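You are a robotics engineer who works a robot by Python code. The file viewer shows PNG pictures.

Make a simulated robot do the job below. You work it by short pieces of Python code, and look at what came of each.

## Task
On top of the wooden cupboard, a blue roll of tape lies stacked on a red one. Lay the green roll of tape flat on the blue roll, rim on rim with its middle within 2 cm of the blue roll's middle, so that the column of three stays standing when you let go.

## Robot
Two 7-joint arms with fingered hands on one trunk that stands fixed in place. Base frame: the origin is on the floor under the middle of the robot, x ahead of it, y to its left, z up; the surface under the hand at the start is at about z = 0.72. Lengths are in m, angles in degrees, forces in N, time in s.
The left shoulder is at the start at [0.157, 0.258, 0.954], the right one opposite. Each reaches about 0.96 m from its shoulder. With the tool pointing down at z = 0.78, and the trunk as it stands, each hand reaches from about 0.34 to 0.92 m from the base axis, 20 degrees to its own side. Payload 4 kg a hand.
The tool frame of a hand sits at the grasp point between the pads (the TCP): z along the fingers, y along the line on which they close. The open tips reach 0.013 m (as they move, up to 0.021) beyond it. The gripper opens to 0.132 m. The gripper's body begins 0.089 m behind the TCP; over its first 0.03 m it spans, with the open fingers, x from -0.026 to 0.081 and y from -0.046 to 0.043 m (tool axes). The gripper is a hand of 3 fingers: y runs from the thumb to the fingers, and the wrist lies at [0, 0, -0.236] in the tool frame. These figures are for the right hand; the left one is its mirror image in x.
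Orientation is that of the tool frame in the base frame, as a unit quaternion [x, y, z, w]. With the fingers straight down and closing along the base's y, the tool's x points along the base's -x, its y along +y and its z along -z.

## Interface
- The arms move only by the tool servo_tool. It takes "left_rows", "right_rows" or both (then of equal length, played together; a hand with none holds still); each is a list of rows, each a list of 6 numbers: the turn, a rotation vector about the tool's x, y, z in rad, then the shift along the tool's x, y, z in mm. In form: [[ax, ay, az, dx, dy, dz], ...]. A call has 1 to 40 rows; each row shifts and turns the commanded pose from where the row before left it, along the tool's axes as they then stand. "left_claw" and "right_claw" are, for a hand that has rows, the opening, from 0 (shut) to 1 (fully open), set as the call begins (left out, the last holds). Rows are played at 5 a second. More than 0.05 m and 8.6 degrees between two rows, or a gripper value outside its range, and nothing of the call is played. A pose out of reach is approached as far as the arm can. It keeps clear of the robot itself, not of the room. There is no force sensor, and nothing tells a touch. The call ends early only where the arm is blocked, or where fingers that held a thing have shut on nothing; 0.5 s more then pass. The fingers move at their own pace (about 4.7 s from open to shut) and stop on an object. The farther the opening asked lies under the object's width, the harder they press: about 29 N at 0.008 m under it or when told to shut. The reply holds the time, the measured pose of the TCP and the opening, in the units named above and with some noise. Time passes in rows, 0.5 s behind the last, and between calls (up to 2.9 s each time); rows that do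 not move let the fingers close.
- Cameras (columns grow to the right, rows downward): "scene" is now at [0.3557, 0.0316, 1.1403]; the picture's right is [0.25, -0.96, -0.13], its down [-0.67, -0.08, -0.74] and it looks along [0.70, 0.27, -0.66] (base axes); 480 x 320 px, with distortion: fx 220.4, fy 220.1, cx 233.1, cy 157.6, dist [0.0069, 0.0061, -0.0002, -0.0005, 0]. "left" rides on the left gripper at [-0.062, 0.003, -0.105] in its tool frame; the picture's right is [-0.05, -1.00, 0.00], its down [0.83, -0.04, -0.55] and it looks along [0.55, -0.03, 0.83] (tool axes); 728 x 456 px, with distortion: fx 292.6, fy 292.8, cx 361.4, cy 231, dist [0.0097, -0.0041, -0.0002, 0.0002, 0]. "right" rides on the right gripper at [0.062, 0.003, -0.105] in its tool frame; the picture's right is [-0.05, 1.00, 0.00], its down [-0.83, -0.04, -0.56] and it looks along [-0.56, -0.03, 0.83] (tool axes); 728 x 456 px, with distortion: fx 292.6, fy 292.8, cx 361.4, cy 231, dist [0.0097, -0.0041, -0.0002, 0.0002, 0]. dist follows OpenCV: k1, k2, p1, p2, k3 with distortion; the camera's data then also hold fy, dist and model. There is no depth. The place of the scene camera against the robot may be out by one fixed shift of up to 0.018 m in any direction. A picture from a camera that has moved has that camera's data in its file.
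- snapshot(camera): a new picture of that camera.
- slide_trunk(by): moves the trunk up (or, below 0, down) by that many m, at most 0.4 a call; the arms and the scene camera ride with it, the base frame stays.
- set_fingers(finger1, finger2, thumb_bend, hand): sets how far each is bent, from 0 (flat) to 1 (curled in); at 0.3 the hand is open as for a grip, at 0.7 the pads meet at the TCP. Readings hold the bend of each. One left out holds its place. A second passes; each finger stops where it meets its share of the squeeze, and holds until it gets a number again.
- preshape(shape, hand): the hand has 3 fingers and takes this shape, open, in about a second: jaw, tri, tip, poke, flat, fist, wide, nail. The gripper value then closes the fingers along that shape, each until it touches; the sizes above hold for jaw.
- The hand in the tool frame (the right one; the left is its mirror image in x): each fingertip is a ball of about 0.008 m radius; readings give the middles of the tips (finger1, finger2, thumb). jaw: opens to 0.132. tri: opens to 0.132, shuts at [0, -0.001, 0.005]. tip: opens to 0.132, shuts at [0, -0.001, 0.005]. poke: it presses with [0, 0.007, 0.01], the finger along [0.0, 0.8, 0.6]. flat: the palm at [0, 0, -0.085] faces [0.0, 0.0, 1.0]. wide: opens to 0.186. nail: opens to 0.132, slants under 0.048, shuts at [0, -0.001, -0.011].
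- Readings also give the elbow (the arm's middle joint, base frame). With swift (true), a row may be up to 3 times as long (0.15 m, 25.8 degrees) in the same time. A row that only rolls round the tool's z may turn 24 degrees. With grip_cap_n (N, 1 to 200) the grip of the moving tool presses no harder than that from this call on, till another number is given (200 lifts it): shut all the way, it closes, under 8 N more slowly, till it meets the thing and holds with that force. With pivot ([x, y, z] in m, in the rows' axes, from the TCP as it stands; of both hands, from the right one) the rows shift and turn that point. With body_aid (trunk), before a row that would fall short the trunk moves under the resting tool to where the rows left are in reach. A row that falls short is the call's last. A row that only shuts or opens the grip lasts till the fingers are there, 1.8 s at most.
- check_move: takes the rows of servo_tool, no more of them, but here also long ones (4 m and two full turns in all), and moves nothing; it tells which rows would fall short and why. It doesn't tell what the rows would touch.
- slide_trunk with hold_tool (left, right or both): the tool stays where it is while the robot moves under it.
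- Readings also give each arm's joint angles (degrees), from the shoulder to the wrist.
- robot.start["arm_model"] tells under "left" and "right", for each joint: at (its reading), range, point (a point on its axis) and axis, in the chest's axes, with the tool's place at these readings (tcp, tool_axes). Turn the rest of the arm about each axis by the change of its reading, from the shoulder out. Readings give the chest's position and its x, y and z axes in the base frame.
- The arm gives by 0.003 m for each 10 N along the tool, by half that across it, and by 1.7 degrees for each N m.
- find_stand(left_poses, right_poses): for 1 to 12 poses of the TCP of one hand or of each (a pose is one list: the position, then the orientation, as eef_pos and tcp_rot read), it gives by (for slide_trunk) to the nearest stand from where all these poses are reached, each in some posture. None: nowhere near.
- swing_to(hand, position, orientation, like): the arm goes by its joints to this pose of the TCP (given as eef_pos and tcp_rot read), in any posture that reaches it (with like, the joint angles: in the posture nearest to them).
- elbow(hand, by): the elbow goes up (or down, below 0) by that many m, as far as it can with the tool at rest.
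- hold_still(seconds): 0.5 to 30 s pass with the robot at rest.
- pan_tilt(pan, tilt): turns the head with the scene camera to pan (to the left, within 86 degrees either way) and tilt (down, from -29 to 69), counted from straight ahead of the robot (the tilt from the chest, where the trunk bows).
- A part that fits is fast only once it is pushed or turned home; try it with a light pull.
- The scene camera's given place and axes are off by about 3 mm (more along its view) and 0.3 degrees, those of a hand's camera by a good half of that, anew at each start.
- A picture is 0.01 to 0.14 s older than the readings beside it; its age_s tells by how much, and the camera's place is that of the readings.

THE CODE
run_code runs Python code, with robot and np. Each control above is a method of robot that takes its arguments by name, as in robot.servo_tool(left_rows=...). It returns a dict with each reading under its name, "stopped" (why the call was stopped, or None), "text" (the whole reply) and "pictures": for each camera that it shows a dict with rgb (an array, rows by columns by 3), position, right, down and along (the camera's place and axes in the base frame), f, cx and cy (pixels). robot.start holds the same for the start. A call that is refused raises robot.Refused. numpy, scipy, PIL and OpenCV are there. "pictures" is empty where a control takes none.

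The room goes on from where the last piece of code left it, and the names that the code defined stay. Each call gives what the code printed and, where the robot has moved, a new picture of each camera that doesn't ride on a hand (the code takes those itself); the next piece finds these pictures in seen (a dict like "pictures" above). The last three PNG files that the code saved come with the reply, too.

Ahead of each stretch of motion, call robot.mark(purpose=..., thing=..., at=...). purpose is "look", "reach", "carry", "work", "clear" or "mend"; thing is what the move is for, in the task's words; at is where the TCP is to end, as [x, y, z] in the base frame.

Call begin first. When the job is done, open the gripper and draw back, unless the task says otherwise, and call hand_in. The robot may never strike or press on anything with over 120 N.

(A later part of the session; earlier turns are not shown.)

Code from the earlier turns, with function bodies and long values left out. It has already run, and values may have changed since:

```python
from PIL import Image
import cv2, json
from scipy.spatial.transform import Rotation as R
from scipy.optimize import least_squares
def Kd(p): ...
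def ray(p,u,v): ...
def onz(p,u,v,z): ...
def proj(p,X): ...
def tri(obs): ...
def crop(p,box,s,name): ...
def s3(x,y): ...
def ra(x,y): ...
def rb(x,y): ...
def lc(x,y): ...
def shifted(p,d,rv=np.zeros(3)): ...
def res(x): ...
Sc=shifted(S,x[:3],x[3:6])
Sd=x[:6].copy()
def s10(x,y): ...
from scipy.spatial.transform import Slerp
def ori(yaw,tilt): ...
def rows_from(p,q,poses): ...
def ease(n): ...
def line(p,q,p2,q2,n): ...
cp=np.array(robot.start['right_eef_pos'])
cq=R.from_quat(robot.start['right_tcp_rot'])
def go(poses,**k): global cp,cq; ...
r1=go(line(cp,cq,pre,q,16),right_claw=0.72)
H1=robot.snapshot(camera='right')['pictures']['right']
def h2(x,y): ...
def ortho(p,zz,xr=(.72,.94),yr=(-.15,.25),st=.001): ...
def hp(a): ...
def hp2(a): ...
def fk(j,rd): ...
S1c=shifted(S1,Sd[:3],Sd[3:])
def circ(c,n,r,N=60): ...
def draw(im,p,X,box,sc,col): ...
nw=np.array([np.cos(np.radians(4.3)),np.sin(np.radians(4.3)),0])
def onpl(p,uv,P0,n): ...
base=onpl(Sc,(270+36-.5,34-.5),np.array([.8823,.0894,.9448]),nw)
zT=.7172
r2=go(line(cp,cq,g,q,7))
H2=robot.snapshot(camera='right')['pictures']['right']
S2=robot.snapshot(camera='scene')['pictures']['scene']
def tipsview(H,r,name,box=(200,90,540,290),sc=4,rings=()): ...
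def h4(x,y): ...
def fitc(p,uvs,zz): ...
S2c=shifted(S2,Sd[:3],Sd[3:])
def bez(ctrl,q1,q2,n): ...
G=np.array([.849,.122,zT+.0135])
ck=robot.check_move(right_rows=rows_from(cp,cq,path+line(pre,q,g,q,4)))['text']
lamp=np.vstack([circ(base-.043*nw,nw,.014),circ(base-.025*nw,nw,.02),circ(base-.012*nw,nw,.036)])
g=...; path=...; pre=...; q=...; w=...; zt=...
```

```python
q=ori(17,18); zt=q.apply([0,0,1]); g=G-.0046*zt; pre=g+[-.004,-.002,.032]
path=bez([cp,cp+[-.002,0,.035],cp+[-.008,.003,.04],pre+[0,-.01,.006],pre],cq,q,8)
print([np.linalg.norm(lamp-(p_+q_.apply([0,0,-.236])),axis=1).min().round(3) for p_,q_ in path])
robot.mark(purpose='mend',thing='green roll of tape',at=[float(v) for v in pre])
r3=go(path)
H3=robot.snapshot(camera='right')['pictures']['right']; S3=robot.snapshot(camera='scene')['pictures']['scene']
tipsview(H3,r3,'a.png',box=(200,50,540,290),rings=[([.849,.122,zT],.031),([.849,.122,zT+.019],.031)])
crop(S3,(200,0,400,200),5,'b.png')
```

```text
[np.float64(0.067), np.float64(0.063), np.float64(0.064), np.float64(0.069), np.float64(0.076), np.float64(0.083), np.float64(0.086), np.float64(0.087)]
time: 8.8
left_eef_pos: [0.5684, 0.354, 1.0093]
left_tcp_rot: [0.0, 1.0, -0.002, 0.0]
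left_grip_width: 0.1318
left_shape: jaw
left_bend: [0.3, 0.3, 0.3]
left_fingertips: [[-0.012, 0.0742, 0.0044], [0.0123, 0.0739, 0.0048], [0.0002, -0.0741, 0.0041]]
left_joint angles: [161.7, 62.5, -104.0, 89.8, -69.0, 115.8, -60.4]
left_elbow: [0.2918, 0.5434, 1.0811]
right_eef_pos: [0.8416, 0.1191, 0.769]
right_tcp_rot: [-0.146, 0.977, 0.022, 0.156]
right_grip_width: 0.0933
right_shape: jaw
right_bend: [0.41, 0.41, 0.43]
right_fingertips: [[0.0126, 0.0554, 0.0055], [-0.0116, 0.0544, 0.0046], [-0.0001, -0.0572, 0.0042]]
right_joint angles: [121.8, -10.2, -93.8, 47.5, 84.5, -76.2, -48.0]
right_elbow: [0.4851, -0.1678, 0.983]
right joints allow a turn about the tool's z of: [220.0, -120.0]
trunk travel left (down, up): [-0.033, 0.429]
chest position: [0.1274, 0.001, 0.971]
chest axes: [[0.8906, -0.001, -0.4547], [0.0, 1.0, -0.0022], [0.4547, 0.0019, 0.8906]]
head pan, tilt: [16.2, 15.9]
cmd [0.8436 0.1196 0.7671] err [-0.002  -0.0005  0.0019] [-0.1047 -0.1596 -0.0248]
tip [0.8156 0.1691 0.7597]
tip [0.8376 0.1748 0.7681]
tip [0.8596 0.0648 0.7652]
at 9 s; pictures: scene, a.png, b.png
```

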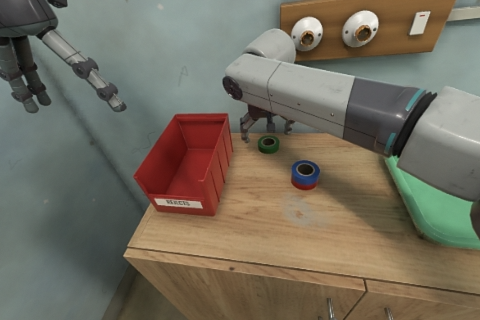

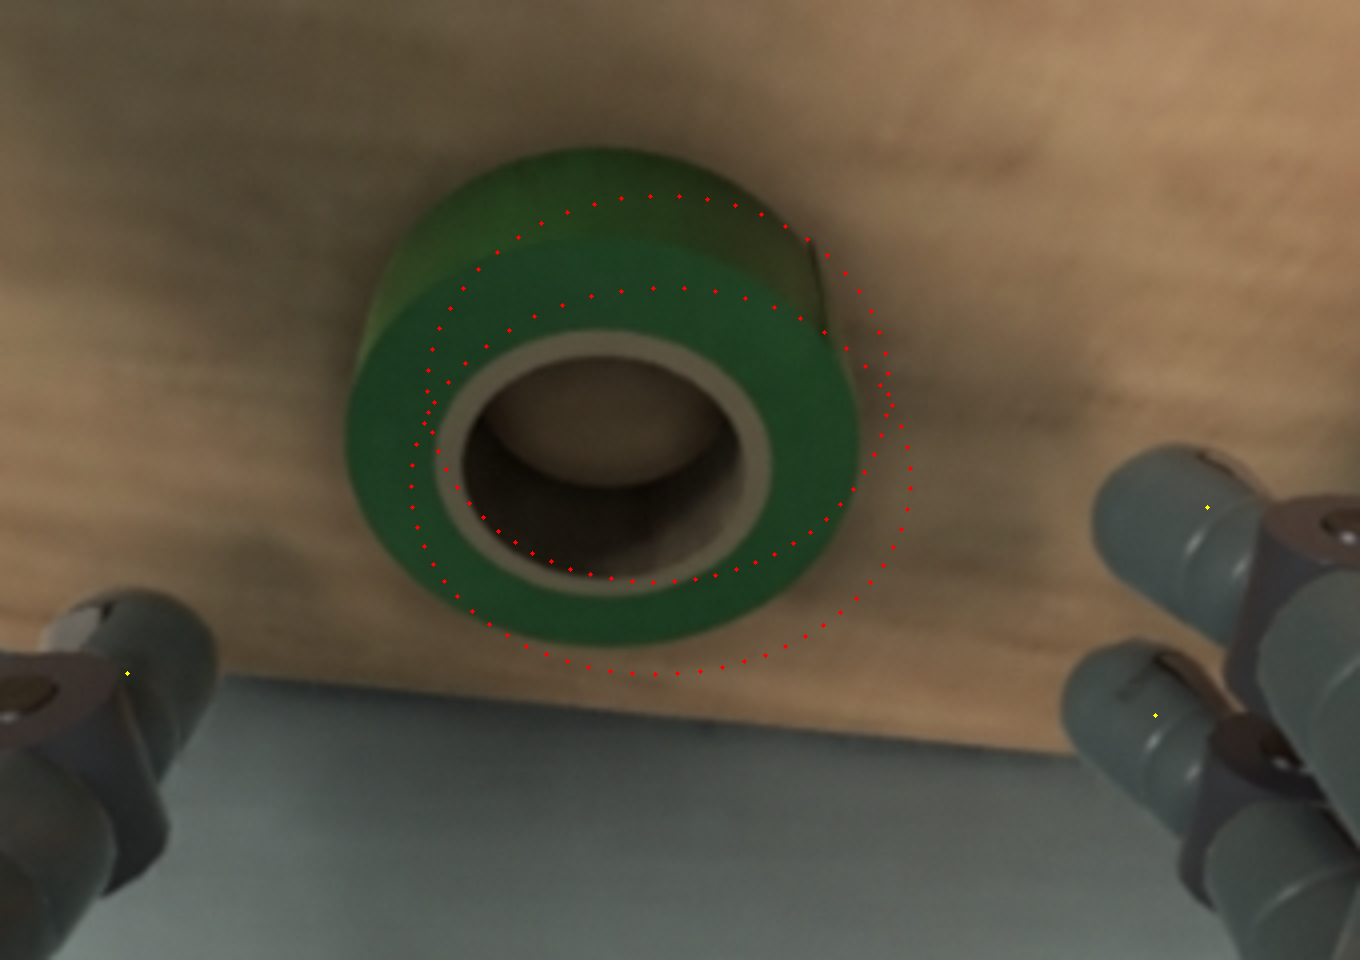

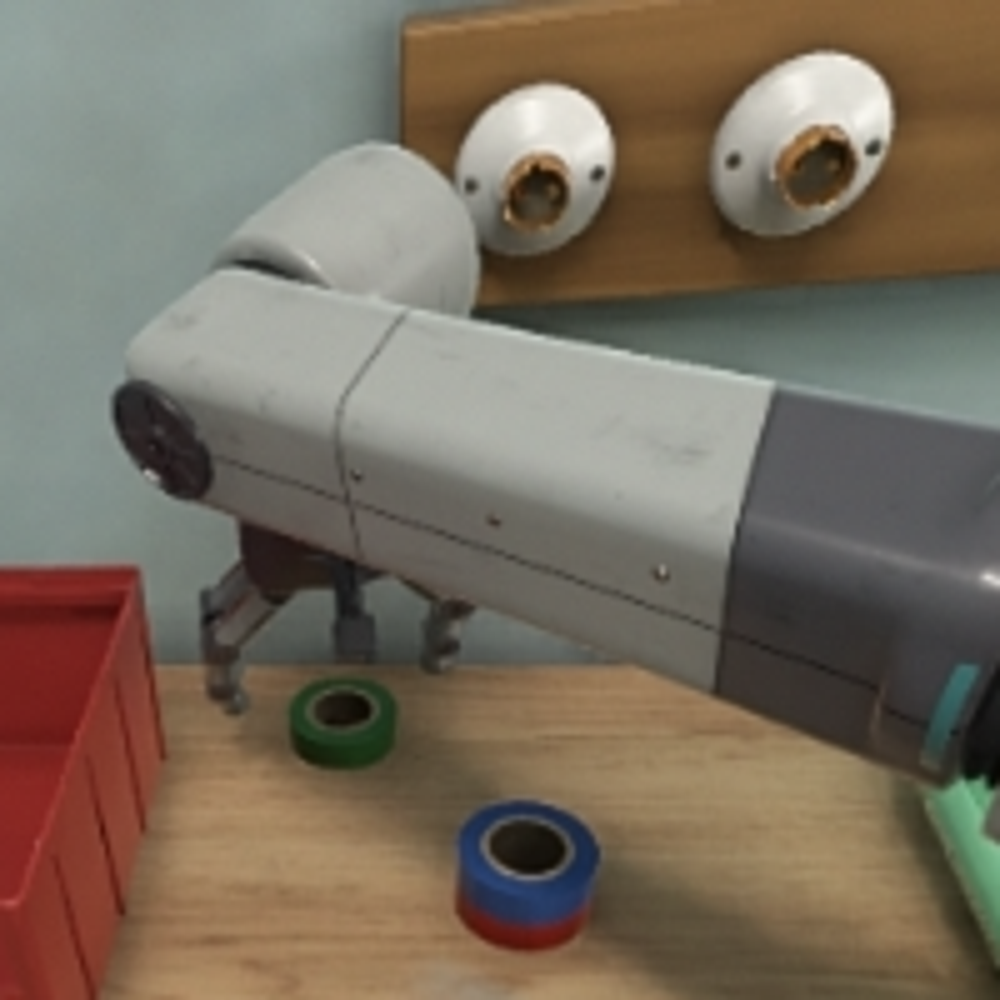

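```python
def greenmask(p):
    a=p['rgb'].astype(np.float32); a=cv2.GaussianBlur(a,(0,0),.6)
    return (a[...,1]-a[...,0])/(a[...,1]+a[...,0]+1)
def core_pts(p,c,zz,r0=.0175,r1=.025):
    out=[]
    gch=p['rgb'][...,0].astype(np.float32)
    for a in np.linspace(0,2*np.pi,72,endpoint=False):
        rr=np.linspace(r0,r1,60);uv=proj(p,np.c_[c[0]+rr*np.cos(a),c[1]+rr*np.sin(a),rr*0+zz]).astype(np.float32)
        v=cv2.remap(gch,uv[None,:,0],uv[None,:,1],cv2.INTER_CUBIC)[0]
        k=v.argmax();th=(v[k]+v[-8:].mean())/2;j=k+np.argmax(v[k:]<th);out.append(uv[j])
    return out
for nm,p,c in [('H1',H1,(.866,.0766)),('H3',H3,(.8455,.113))]:
    for it in range(2):
        uv=core_pts(p,c,zT+.019); f=fitc(p,uv,zT+.019); c=f[0][:2]
    print(nm,p['position'])
    for zz in (.734,.7362,.738,.740,.742): print(zz,fitc(p,uv,zz))
S3c=shifted(S3,Sd[:3],Sd[3:]); print('scene',onz(S3c,200+343/5-.5,709/5-.5,zT+.019))
k=dict(xr=(.80,.90),yr=(-.03,.035))
for zz in np.arange(.713,.726,.001):
    a=hp2(ortho(H1,zz,**k));b=hp2(ortho(H3,zz,**k))
    m2=cv2.matchTemplate(a,b[8:-20,8:-8],cv2.TM_CCOEFF_NORMED); i2=np.unravel_index(m2.argmax(),m2.shape)
    print(round(zz,3),round(m2[8,8],3),round(m2.max(),3),np.array(i2)-8)
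Image.fromarray(np.vstack([ortho(H1,zT),ortho(H3,zT)])).resize((1200,1320)).save('a.png')
```

```text
H1 [0.7241 0.0562 0.8798]
0.734 (array([0.8691, 0.077 , 0.0211]), np.float64(0.00022525439531801209))
0.7362 (array([0.8669, 0.0767, 0.0207]), np.float64(0.00022185549487119607))
0.738 (array([0.8652, 0.0764, 0.0205]), np.float64(0.0002190745763260421))
0.74 (array([0.8632, 0.0761, 0.0202]), np.float64(0.00021598466682952455))
0.742 (array([0.8612, 0.0758, 0.0199]), np.float64(0.000212894757335165))
H3 [0.7535 0.0947 0.8483]
0.734 (array([0.847 , 0.1142, 0.0209]), np.float64(0.00011214859144503472))
0.7362 (array([0.8452, 0.1138, 0.0205]), np.float64(0.0001099900009011584))
0.738 (array([0.8437, 0.1135, 0.0201]), np.float64(0.00010822388136367059))
0.74 (array([0.8421, 0.1132, 0.0198]), np.float64(0.00010626152632293648))
0.742 (array([0.8404, 0.1128, 0.0194]), np.float64(0.00010429917128206012))
scene [0.8457 0.1151 0.7362]
0.713 0.016 0.191 [2 8]
0.714 0.039 0.188 [1 8]
0.715 0.061 0.191 [1 8]
0.716 0.084 0.191 [1 8]
0.717 0.104 0.19 [1 7]
0.718 0.121 0.186 [1 5]
0.719 0.135 0.185 [1 4]
0.72 0.144 0.182 [1 4]
0.721 0.143 0.17 [0 6]
0.722 0.131 0.163 [0 5]
0.723 0.117 0.153 [0 5]
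0.724 0.092 0.133 [0 5]
0.725 0.065 0.113 [0 5]
0.726 0.044 0.095 [-1  6]
at 9 s; pictures: a.png
```

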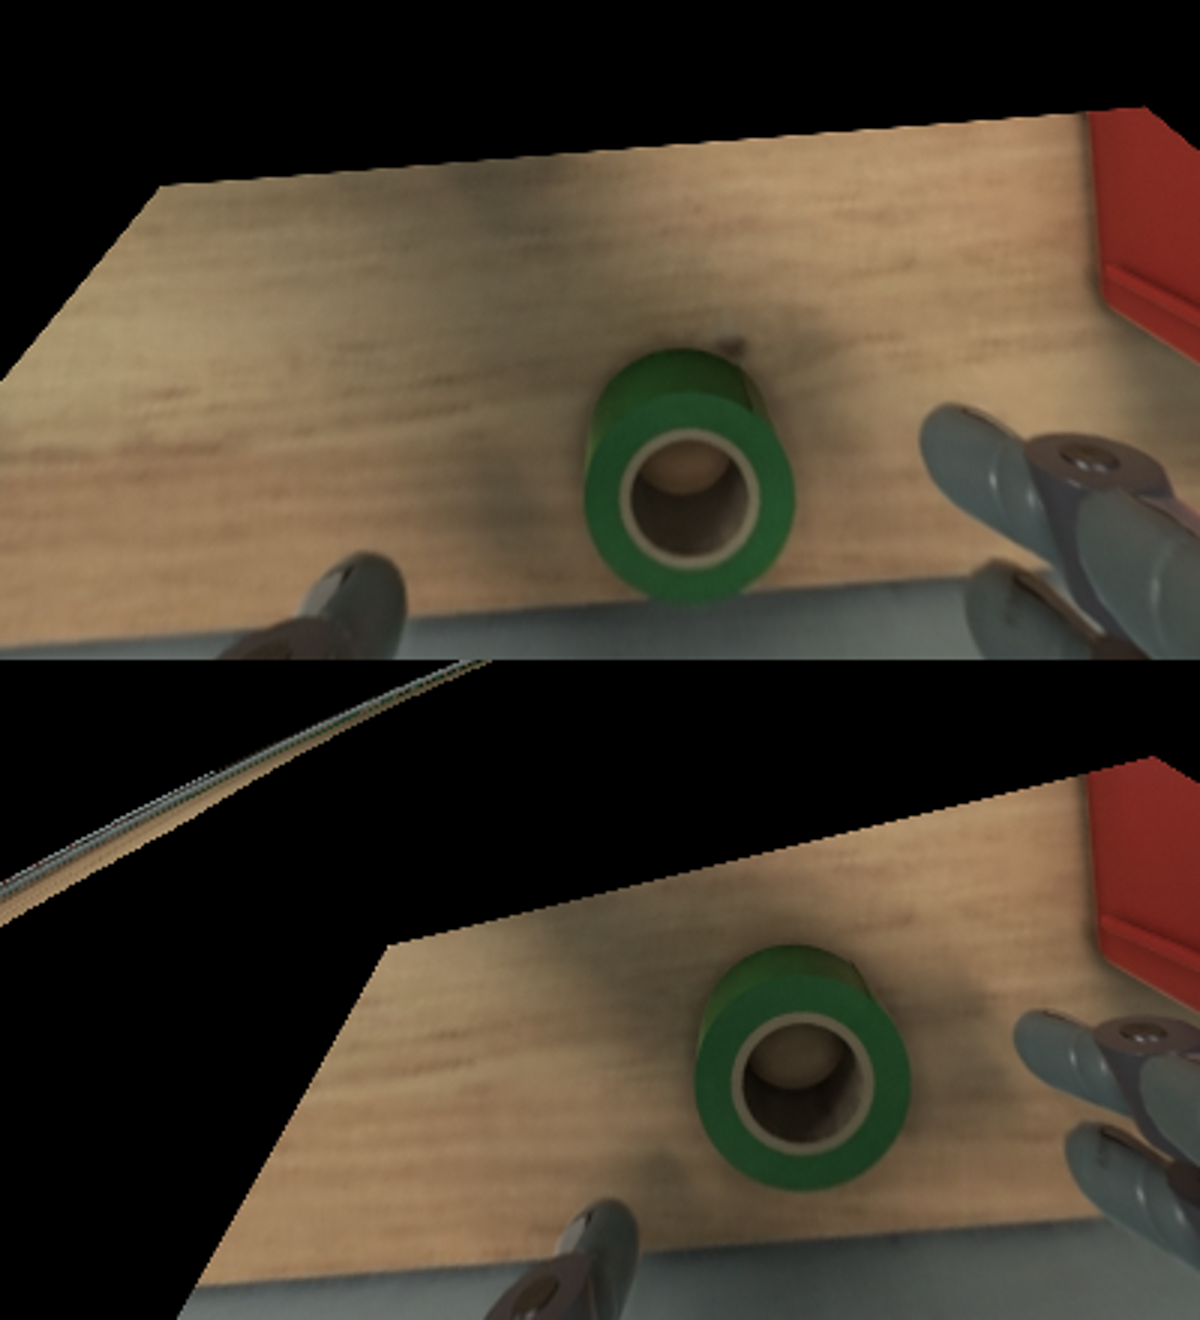

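```python
bias=np.array([.0014,.0006,-.0014])
G=np.array([.8447,.114,zT+.0135]); g=G-.0046*zt+bias
robot.mark(purpose='reach',thing='green roll of tape',at=[float(v) for v in g])
r4=go(bez([cp,np.r_[g[:2],cp[2]-.01],g],cq,q,5),right_claw=0.63)
H4=robot.snapshot(camera='right')['pictures']['right']
tipsview(H4,r4,'a.png',box=(200,50,540,290),rings=[([.8447,.114,zT],.031),([.8447,.114,zT+.019],.031)])
```

```text
time: 10.3
left_eef_pos: [0.5679, 0.3537, 1.0092]
left_tcp_rot: [0.0, 1.0, -0.002, 0.0]
left_grip_width: 0.1318
left_shape: jaw
left_bend: [0.3, 0.3, 0.3]
left_fingertips: [[-0.012, 0.0742, 0.0044], [0.0123, 0.0739, 0.0048], [0.0002, -0.0741, 0.0041]]
left_joint angles: [161.5, 62.5, -104.1, 89.8, -69.0, 115.7, -60.4]
left_elbow: [0.2918, 0.5434, 1.0811]
right_eef_pos: [0.8443, 0.1117, 0.7385]
right_tcp_rot: [-0.146, 0.977, 0.025, 0.155]
right_grip_width: 0.0803
right_shape: jaw
right_bend: [0.46, 0.45, 0.46]
right_fingertips: [[0.0116, 0.0482, 0.0052], [-0.0122, 0.0489, 0.0057], [-0.001, -0.0503, 0.0049]]
right_joint angles: [118.9, -8.9, -94.4, 48.8, 82.5, -73.9, -47.4]
right_elbow: [0.4867, -0.1749, 0.9671]
right joints allow a turn about the tool's z of: [220.0, -120.0]
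trunk travel left (down, up): [-0.033, 0.429]
chest position: [0.1264, 0.0024, 0.9705]
chest axes: [[0.8913, -0.001, -0.4533], [0.0002, 1.0, -0.0018], [0.4533, 0.0015, 0.8913]]
head pan, tilt: [16.2, 15.9]
cmd [0.8447 0.1142 0.7337] err [-0.0004 -0.0025  0.0048] [0.2143 0.0025 0.031 ]
tip [0.8212 0.1551 0.7301]
tip [0.8428 0.1624 0.737 ]
tip [0.8614 0.0643 0.734 ]
at 10 s; pictures: scene, a.png
```

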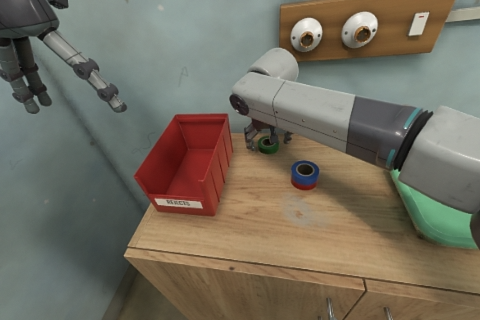

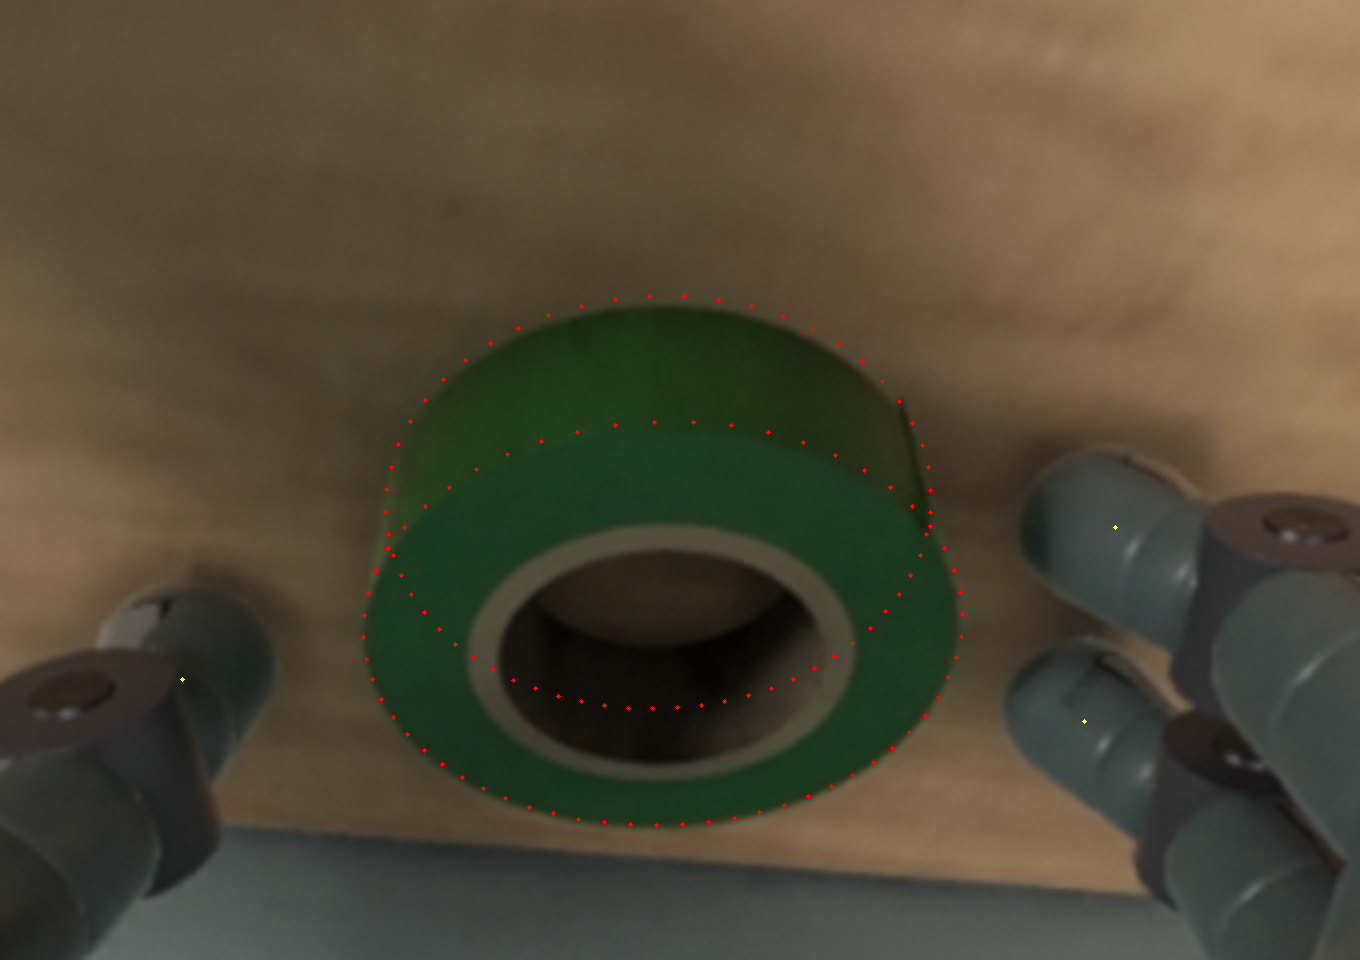

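```python
rs=[robot.snapshot(camera='right') for i in range(5)]
print(rs[0].keys())
for r in rs: print(r.get('time'),r.get('right_eef_pos'),r.get('right_tcp_rot'),r.get('right_fingertips'),r['pictures']['right']['position'])
print(H4['position'])
```

```text
dict_keys(['stopped', 'text', 'taken', 'pictures'])
None None None None [0.7552 0.0881 0.8178]
None None None None [0.7552 0.0881 0.8178]
None None None None [0.7552 0.0881 0.8178]
None None None None [0.7552 0.0881 0.8178]
None None None None [0.7552 0.0881 0.8178]
[0.7552 0.0881 0.8178]
at 10 s; pictures: none, as the robot has not moved
```

```python
for nm,p,c in [('H1',H1,(.866,.0766)),('H3',H3,(.8455,.113)),('H4',H4,(.8455,.114))]:
    for it in range(2):
        uv=core_pts(p,c,zT+.019); f=fitc(p,uv,zT+.019); c=f[0][:2]
    print(nm,p['position'],f,[round(fitc(p,uv,zz)[0][2]*1000,2) for zz in (.732,.734,.736,.738,.740,.742)])
```

```text
H1 [0.7241 0.0562 0.8798] (array([0.8669, 0.0767, 0.0207]), np.float64(0.00022185549487119607)) [np.float64(21.34), np.float64(21.06), np.float64(20.77), np.float64(20.48), np.float64(20.19), np.float64(19.9)]
H3 [0.7535 0.0947 0.8483] (array([0.8452, 0.1138, 0.0205]), np.float64(0.0001099900009011584)) [np.float64(21.22), np.float64(20.86), np.float64(20.49), np.float64(20.13), np.float64(19.76), np.float64(19.4)]
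H4 [0.7552 0.0881 0.8178] (array([0.8456, 0.114 , 0.0205]), np.float64(0.00016363098675857557)) [np.float64(21.51), np.float64(21.01), np.float64(20.51), np.float64(20.0), np.float64(19.5), np.float64(19.0)]
at 10 s; pictures: none, as the robot has not moved
```

```python
p2=cp+[0,-.001,.0025]
robot.mark(purpose='reach',thing='green roll of tape',at=[float(v) for v in p2])
r5=go([(p2,cq)]*4,right_claw=0.3,grip_cap_n=10)
H5=robot.snapshot(camera='right')['pictures']['right']; S5=robot.snapshot(camera='scene')['pictures']['scene']
tipsview(H5,r5,'a.png',box=(200,50,540,290),rings=[([.8447,.114,zT],.031),([.8447,.114,zT+.019],.031)])
crop(S5,(230,110,340,200),10,'b.png')
```

```text
time: 11.6
left_eef_pos: [0.5681, 0.3541, 1.0088]
left_tcp_rot: [0.0, 1.0, -0.002, 0.0]
left_grip_width: 0.1318
left_shape: jaw
left_bend: [0.3, 0.3, 0.3]
left_fingertips: [[-0.012, 0.0742, 0.0044], [0.0123, 0.0739, 0.0048], [0.0002, -0.0741, 0.0041]]
left_joint angles: [161.6, 62.5, -104.0, 89.8, -69.0, 115.7, -60.4]
left_elbow: [0.2918, 0.5434, 1.0811]
right_eef_pos: [0.8443, 0.1113, 0.7388]
right_tcp_rot: [-0.145, 0.977, 0.022, 0.155]
right_grip_width: 0.0547
right_shape: jaw
right_bend: [0.53, 0.54, 0.54]
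right_fingertips: [[0.0115, 0.0362, 0.005], [-0.0122, 0.0344, 0.0048], [0.0002, -0.0358, 0.0051]]
right_joint angles: [119.0, -8.7, -94.4, 49.2, 82.5, -74.2, -47.2]
right_elbow: [0.4892, -0.1787, 0.9645]
right joints allow a turn about the tool's z of: [220.0, -120.0]
trunk travel left (down, up): [-0.033, 0.429]
chest position: [0.1273, 0.0026, 0.9709]
chest axes: [[0.8908, -0.001, -0.4544], [0.0, 1.0, -0.0022], [0.4544, 0.002, 0.8908]]
head pan, tilt: [16.2, 15.9]
cmd [0.8447 0.1132 0.7362] err [-0.0004 -0.0019  0.0026] [-0.1038 -0.0451 -0.1341]
tip [0.8248 0.1432 0.7304]
tip [0.8468 0.148  0.7379]
tip [0.856  0.0774 0.734 ]
at 12 s; pictures: scene, a.png, b.png
```

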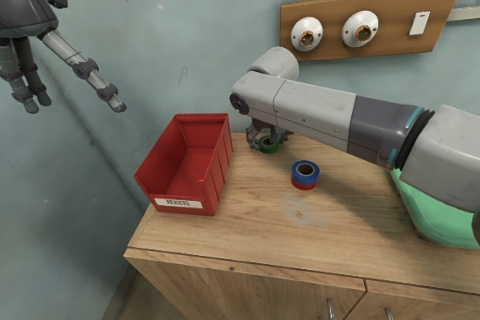

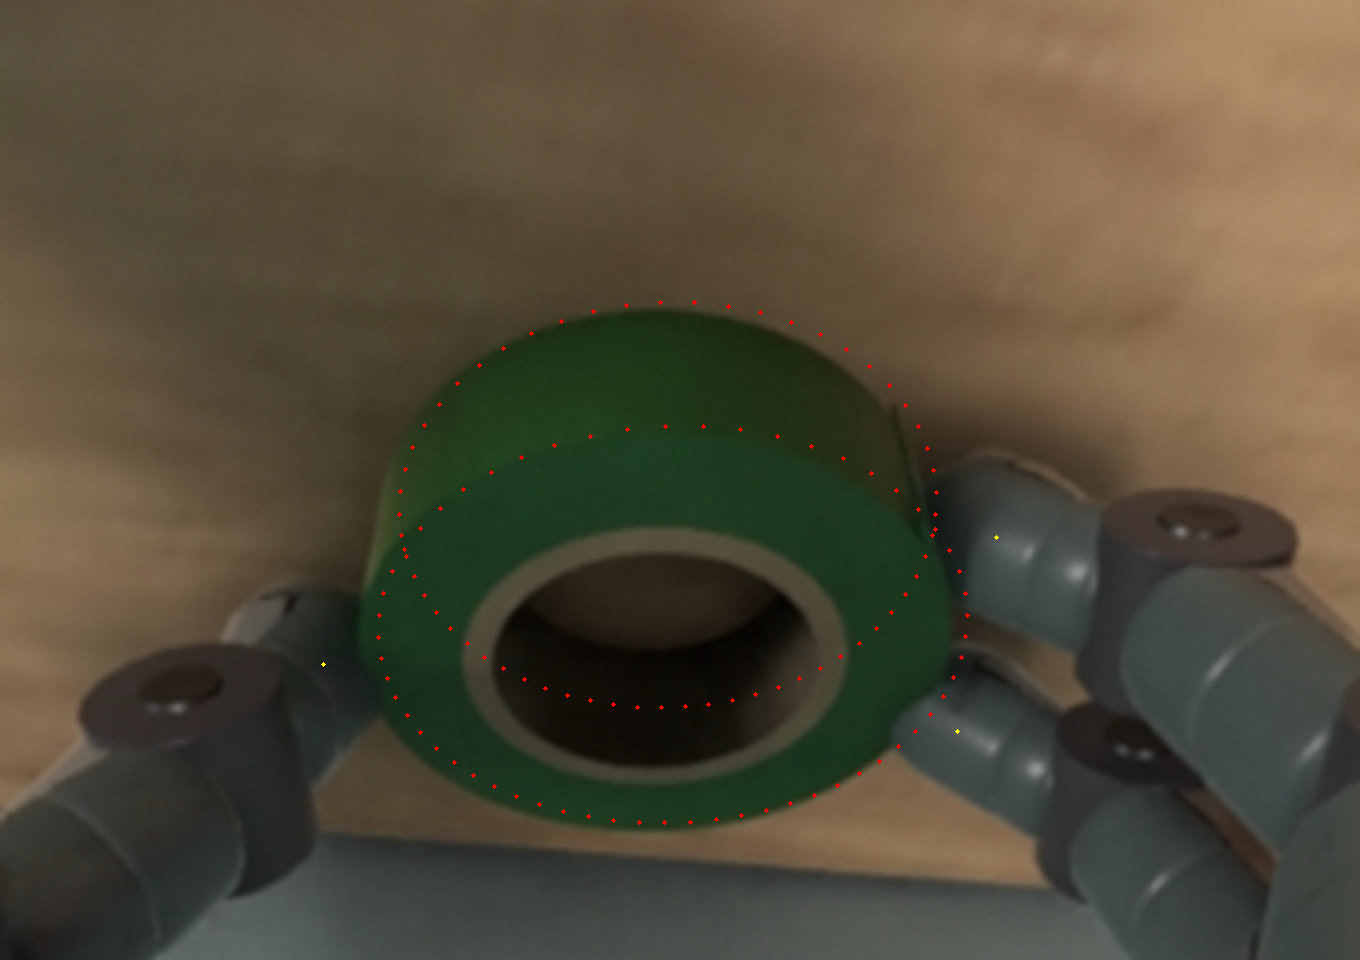

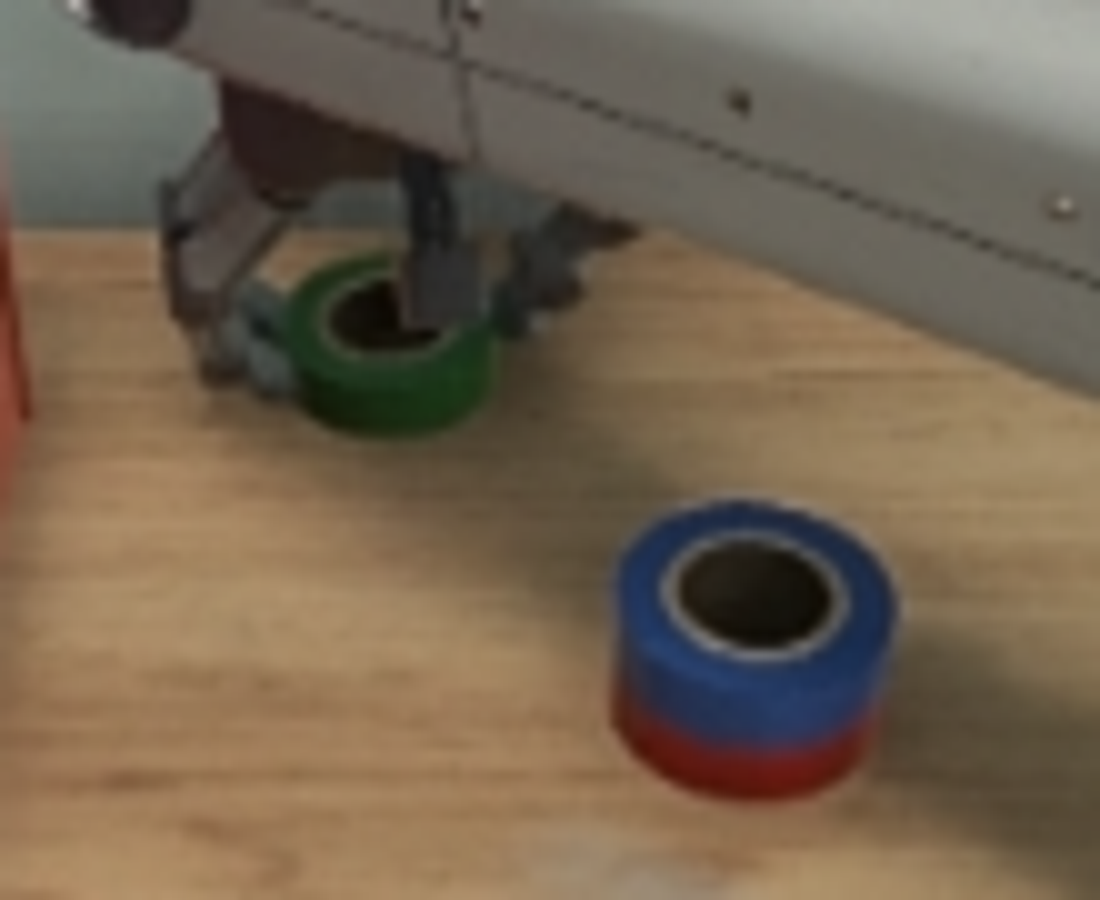

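```python
gc=cp.copy(); gm=np.array(r5['right_eef_pos'])
p2=cp+[-.004,-.002,.022]
robot.mark(purpose='carry',thing='green roll of tape',at=[.728,.012,.776])
r6=go(line(cp,cq,p2,cq,4))
H6=robot.snapshot(camera='right')['pictures']['right']; S6=robot.snapshot(camera='scene')['pictures']['scene']
d=np.array(r6['right_eef_pos'])-gm
tipsview(H6,r6,'a.png',box=(200,50,540,290),rings=[(d+[.8452,.1128,zT],.031),(d+[.8452,.1128,zT+.019],.031)])
crop(S6,(230,110,340,200),10,'b.png')
```

```text
time: 12.9
left_eef_pos: [0.5681, 0.3543, 1.0091]
left_tcp_rot: [0.0, 1.0, -0.002, 0.0]
left_grip_width: 0.1318
left_shape: jaw
left_bend: [0.3, 0.3, 0.3]
left_fingertips: [[-0.012, 0.0742, 0.0044], [0.0123, 0.0739, 0.0048], [0.0002, -0.0741, 0.0041]]
left_joint angles: [161.8, 62.5, -103.9, 89.8, -69.0, 115.9, -60.3]
left_elbow: [0.2912, 0.5456, 1.0792]
right_eef_pos: [0.8402, 0.1077, 0.76]
right_tcp_rot: [-0.145, 0.977, 0.022, 0.156]
right_grip_width: 0.0544
right_shape: jaw
right_bend: [0.53, 0.54, 0.54]
right_fingertips: [[0.0118, 0.0348, 0.0045], [-0.0126, 0.0353, 0.0061], [0.0002, -0.0358, 0.0051]]
right_joint angles: [122.0, -7.3, -95.1, 52.0, 84.9, -75.2, -46.1]
right_elbow: [0.4917, -0.1833, 0.9797]
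right joints allow a turn about the tool's z of: [220.0, -120.0]
trunk travel left (down, up): [-0.033, 0.429]
chest position: [0.1284, 0.0025, 0.9709]
chest axes: [[0.8899, -0.001, -0.4561], [0.0, 1.0, -0.0022], [0.4561, 0.0019, 0.8899]]
head pan, tilt: [16.2, 15.9]
cmd [0.8407 0.1112 0.7582] err [-0.0005 -0.0035  0.0018] [-0.087  -0.157  -0.1367]
tip [0.8207 0.1381 0.752 ]
tip [0.8432 0.1455 0.758 ]
tip [0.8519 0.0738 0.7552]
at 13 s; pictures: scene, a.png, b.png
```

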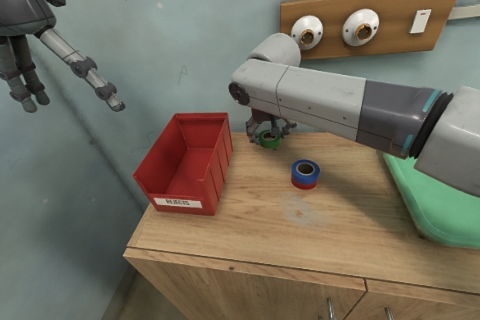

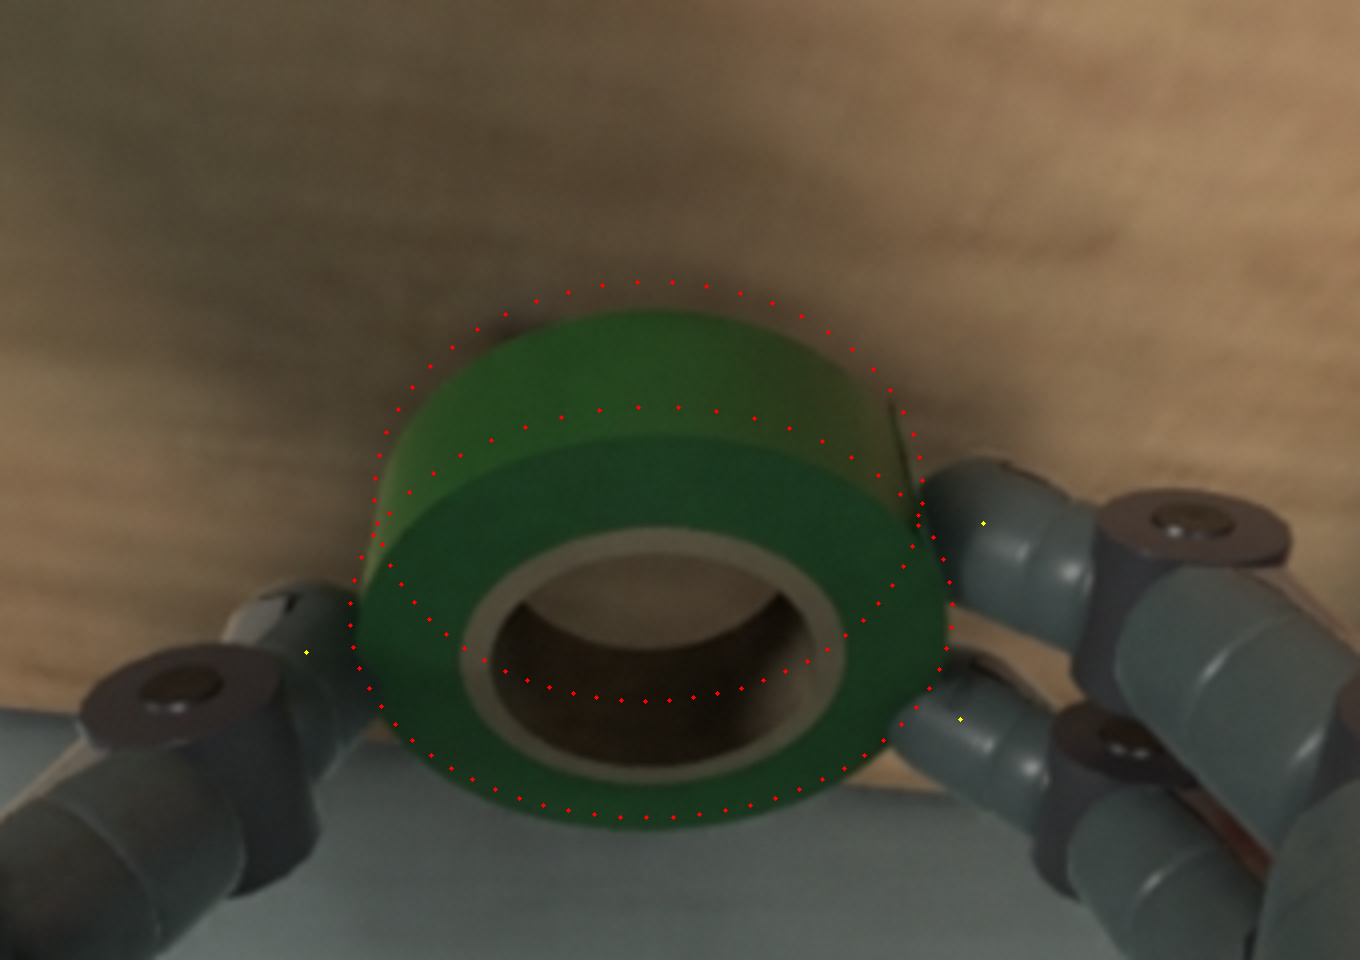

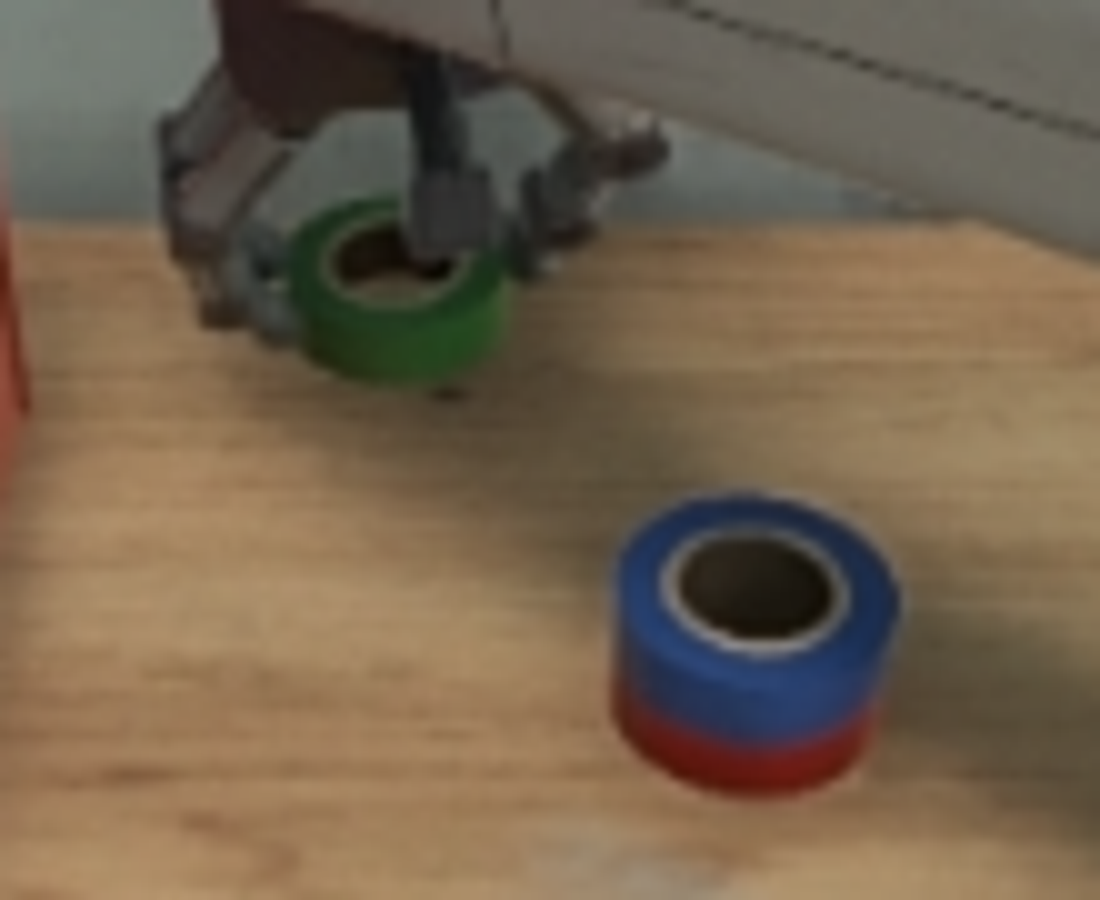

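```python
S6c=shifted(S6,Sd[:3],Sd[3:])
avg=np.mean([robot.snapshot(camera='scene')['pictures']['scene']['rgb'] for i in range(6)],0).astype(np.uint8)
S6c['rgb']=avg
box=(285,152,327,195);sc=24
im=np.array(crop(S6c,box,sc,'a.png'))
B=onz(S6c,230+756/10-.5,110+588/10-.5,zT+.038);print(B)
for h,col in [(.038,(255,255,0)),(.019,(0,255,0)),(0,(255,255,255))]: draw(im,S6c,circ(np.r_[B[:2],zT+h],np.array([0,0,1.]),.031),box,sc,col)
draw(im,S6c,circ(B,np.array([0,0,1.]),.019),box,sc,(255,0,0))
Image.fromarray(im).save('a.png')
print('green in hand by scene',onz(S6c,230+395/10-.5,110+264/10-.5,zT+.019+.0212), 'by hand',d+[.8455,.1128,0])
```

```text
[0.7282 0.0126 0.7552]
green in hand by scene [0.8412 0.1114 0.7574] by hand [0.8414 0.1092 0.0212]
at 13 s; pictures: a.png
```

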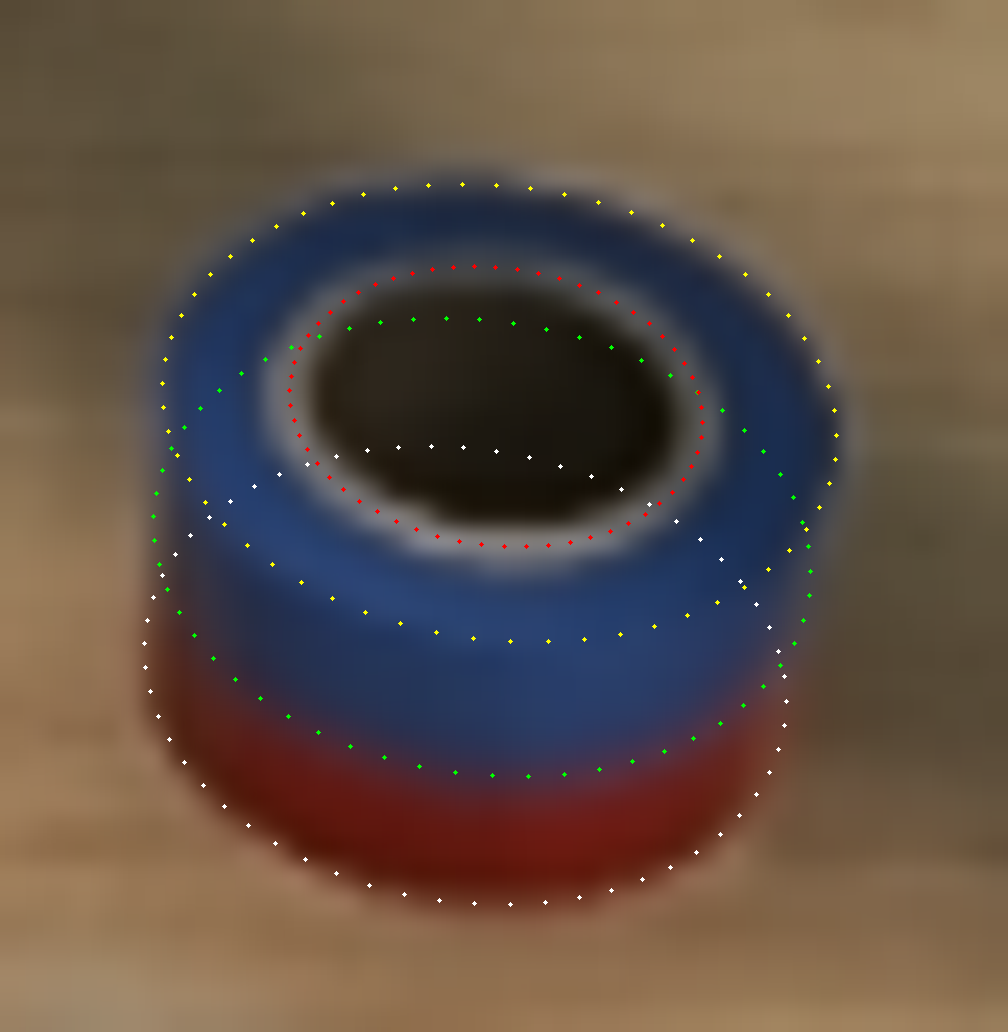

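```python
pl=np.array([.728,.0115,.775]); ab=pl+[0,0,.016]
path=bez([cp,cp+[-.012,-.006,.04],ab+[.02,.017,.02],ab],cq,cq,11)
for p_,_ in path: print(p_,np.linalg.norm(p_[:2]-pl[:2]).round(3),np.linalg.norm(lamp-(p_+cq.apply([0,0,-.236])),axis=1).min().round(3))
ck=robot.check_move(right_rows=rows_from(cp,cq,path+line(ab,cq,pl,cq,3)))['text'];print(ck)
if ck.startswith('every'):
    robot.mark(purpose='carry',thing='green roll of tape',at=[float(v) for v in pl])
    r7=go(path)
    H7=robot.snapshot(camera='right')['pictures']['right']; S7=robot.snapshot(camera='scene')['pictures']['scene']
    tipsview(H7,r7,'a.png',box=(200,30,540,280),rings=[([.728,.012,zT+h],.031) for h in (0,.019,.038)])
    crop(S7,(250,110,360,200),10,'b.png')
```

```text
[0.8398 0.1107 0.7609] 0.149 0.085
[0.8361 0.1081 0.768 ] 0.145 0.087
[0.8281 0.1016 0.7773] 0.135 0.091
[0.8148 0.0902 0.7867] 0.117 0.101
[0.7971 0.0743 0.7943] 0.093 0.116
[0.7775 0.0564 0.799 ] 0.067 0.136
[0.759  0.0395 0.8003] 0.042 0.155
[0.7442 0.026  0.7987] 0.022 0.171
[0.7345 0.0172 0.7955] 0.009 0.182
[0.7295 0.0128 0.7923] 0.002 0.187
[0.728  0.0115 0.791 ] 0.0 0.189
every row is in reach
right fingertips at the last pose, as now bent (base frame): [[0.707, 0.041, 0.768], [0.729, 0.047, 0.775], [0.738, -0.024, 0.773]]
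time: 16.0
left_eef_pos: [0.5684, 0.3533, 1.0105]
left_tcp_rot: [0.0, 1.0, -0.002, 0.0]
left_grip_width: 0.1318
left_shape: jaw
left_bend: [0.3, 0.3, 0.3]
left_fingertips: [[-0.012, 0.0742, 0.0044], [0.0123, 0.0739, 0.0048], [0.0002, -0.0741, 0.0041]]
left_joint angles: [161.6, 62.6, -104.0, 89.8, -69.1, 115.8, -60.5]
left_elbow: [0.2914, 0.5476, 1.0783]
right_eef_pos: [0.7261, 0.0089, 0.7931]
right_tcp_rot: [-0.146, 0.977, 0.022, 0.155]
right_grip_width: 0.0544
right_shape: jaw
right_bend: [0.53, 0.54, 0.54]
right_fingertips: [[0.0118, 0.0348, 0.0045], [-0.0126, 0.0353, 0.0061], [0.0002, -0.0358, 0.0051]]
right_joint angles: [126.6, 22.1, -93.5, 100.2, 82.7, -80.0, -27.5]
right_elbow: [0.4798, -0.3593, 1.0095]
right joints allow a turn about the tool's z of: [200.0, -140.0]
trunk travel left (down, up): [-0.033, 0.429]
chest position: [0.1264, 0.0017, 0.9696]
chest axes: [[0.8905, -0.0007, -0.4549], [0.0, 1.0, -0.0014], [0.4549, 0.0013, 0.8905]]
head pan, tilt: [16.2, 15.9]
cmd [0.728  0.0115 0.791 ] err [-0.0019 -0.0026  0.0021] [-0.1215 -0.0477 -0.0222]
tip [0.7065 0.0393 0.7851]
tip [0.7291 0.0467 0.7911]
tip [ 0.7379 -0.0249  0.7883]
at 16 s; pictures: scene, a.png, b.png
```

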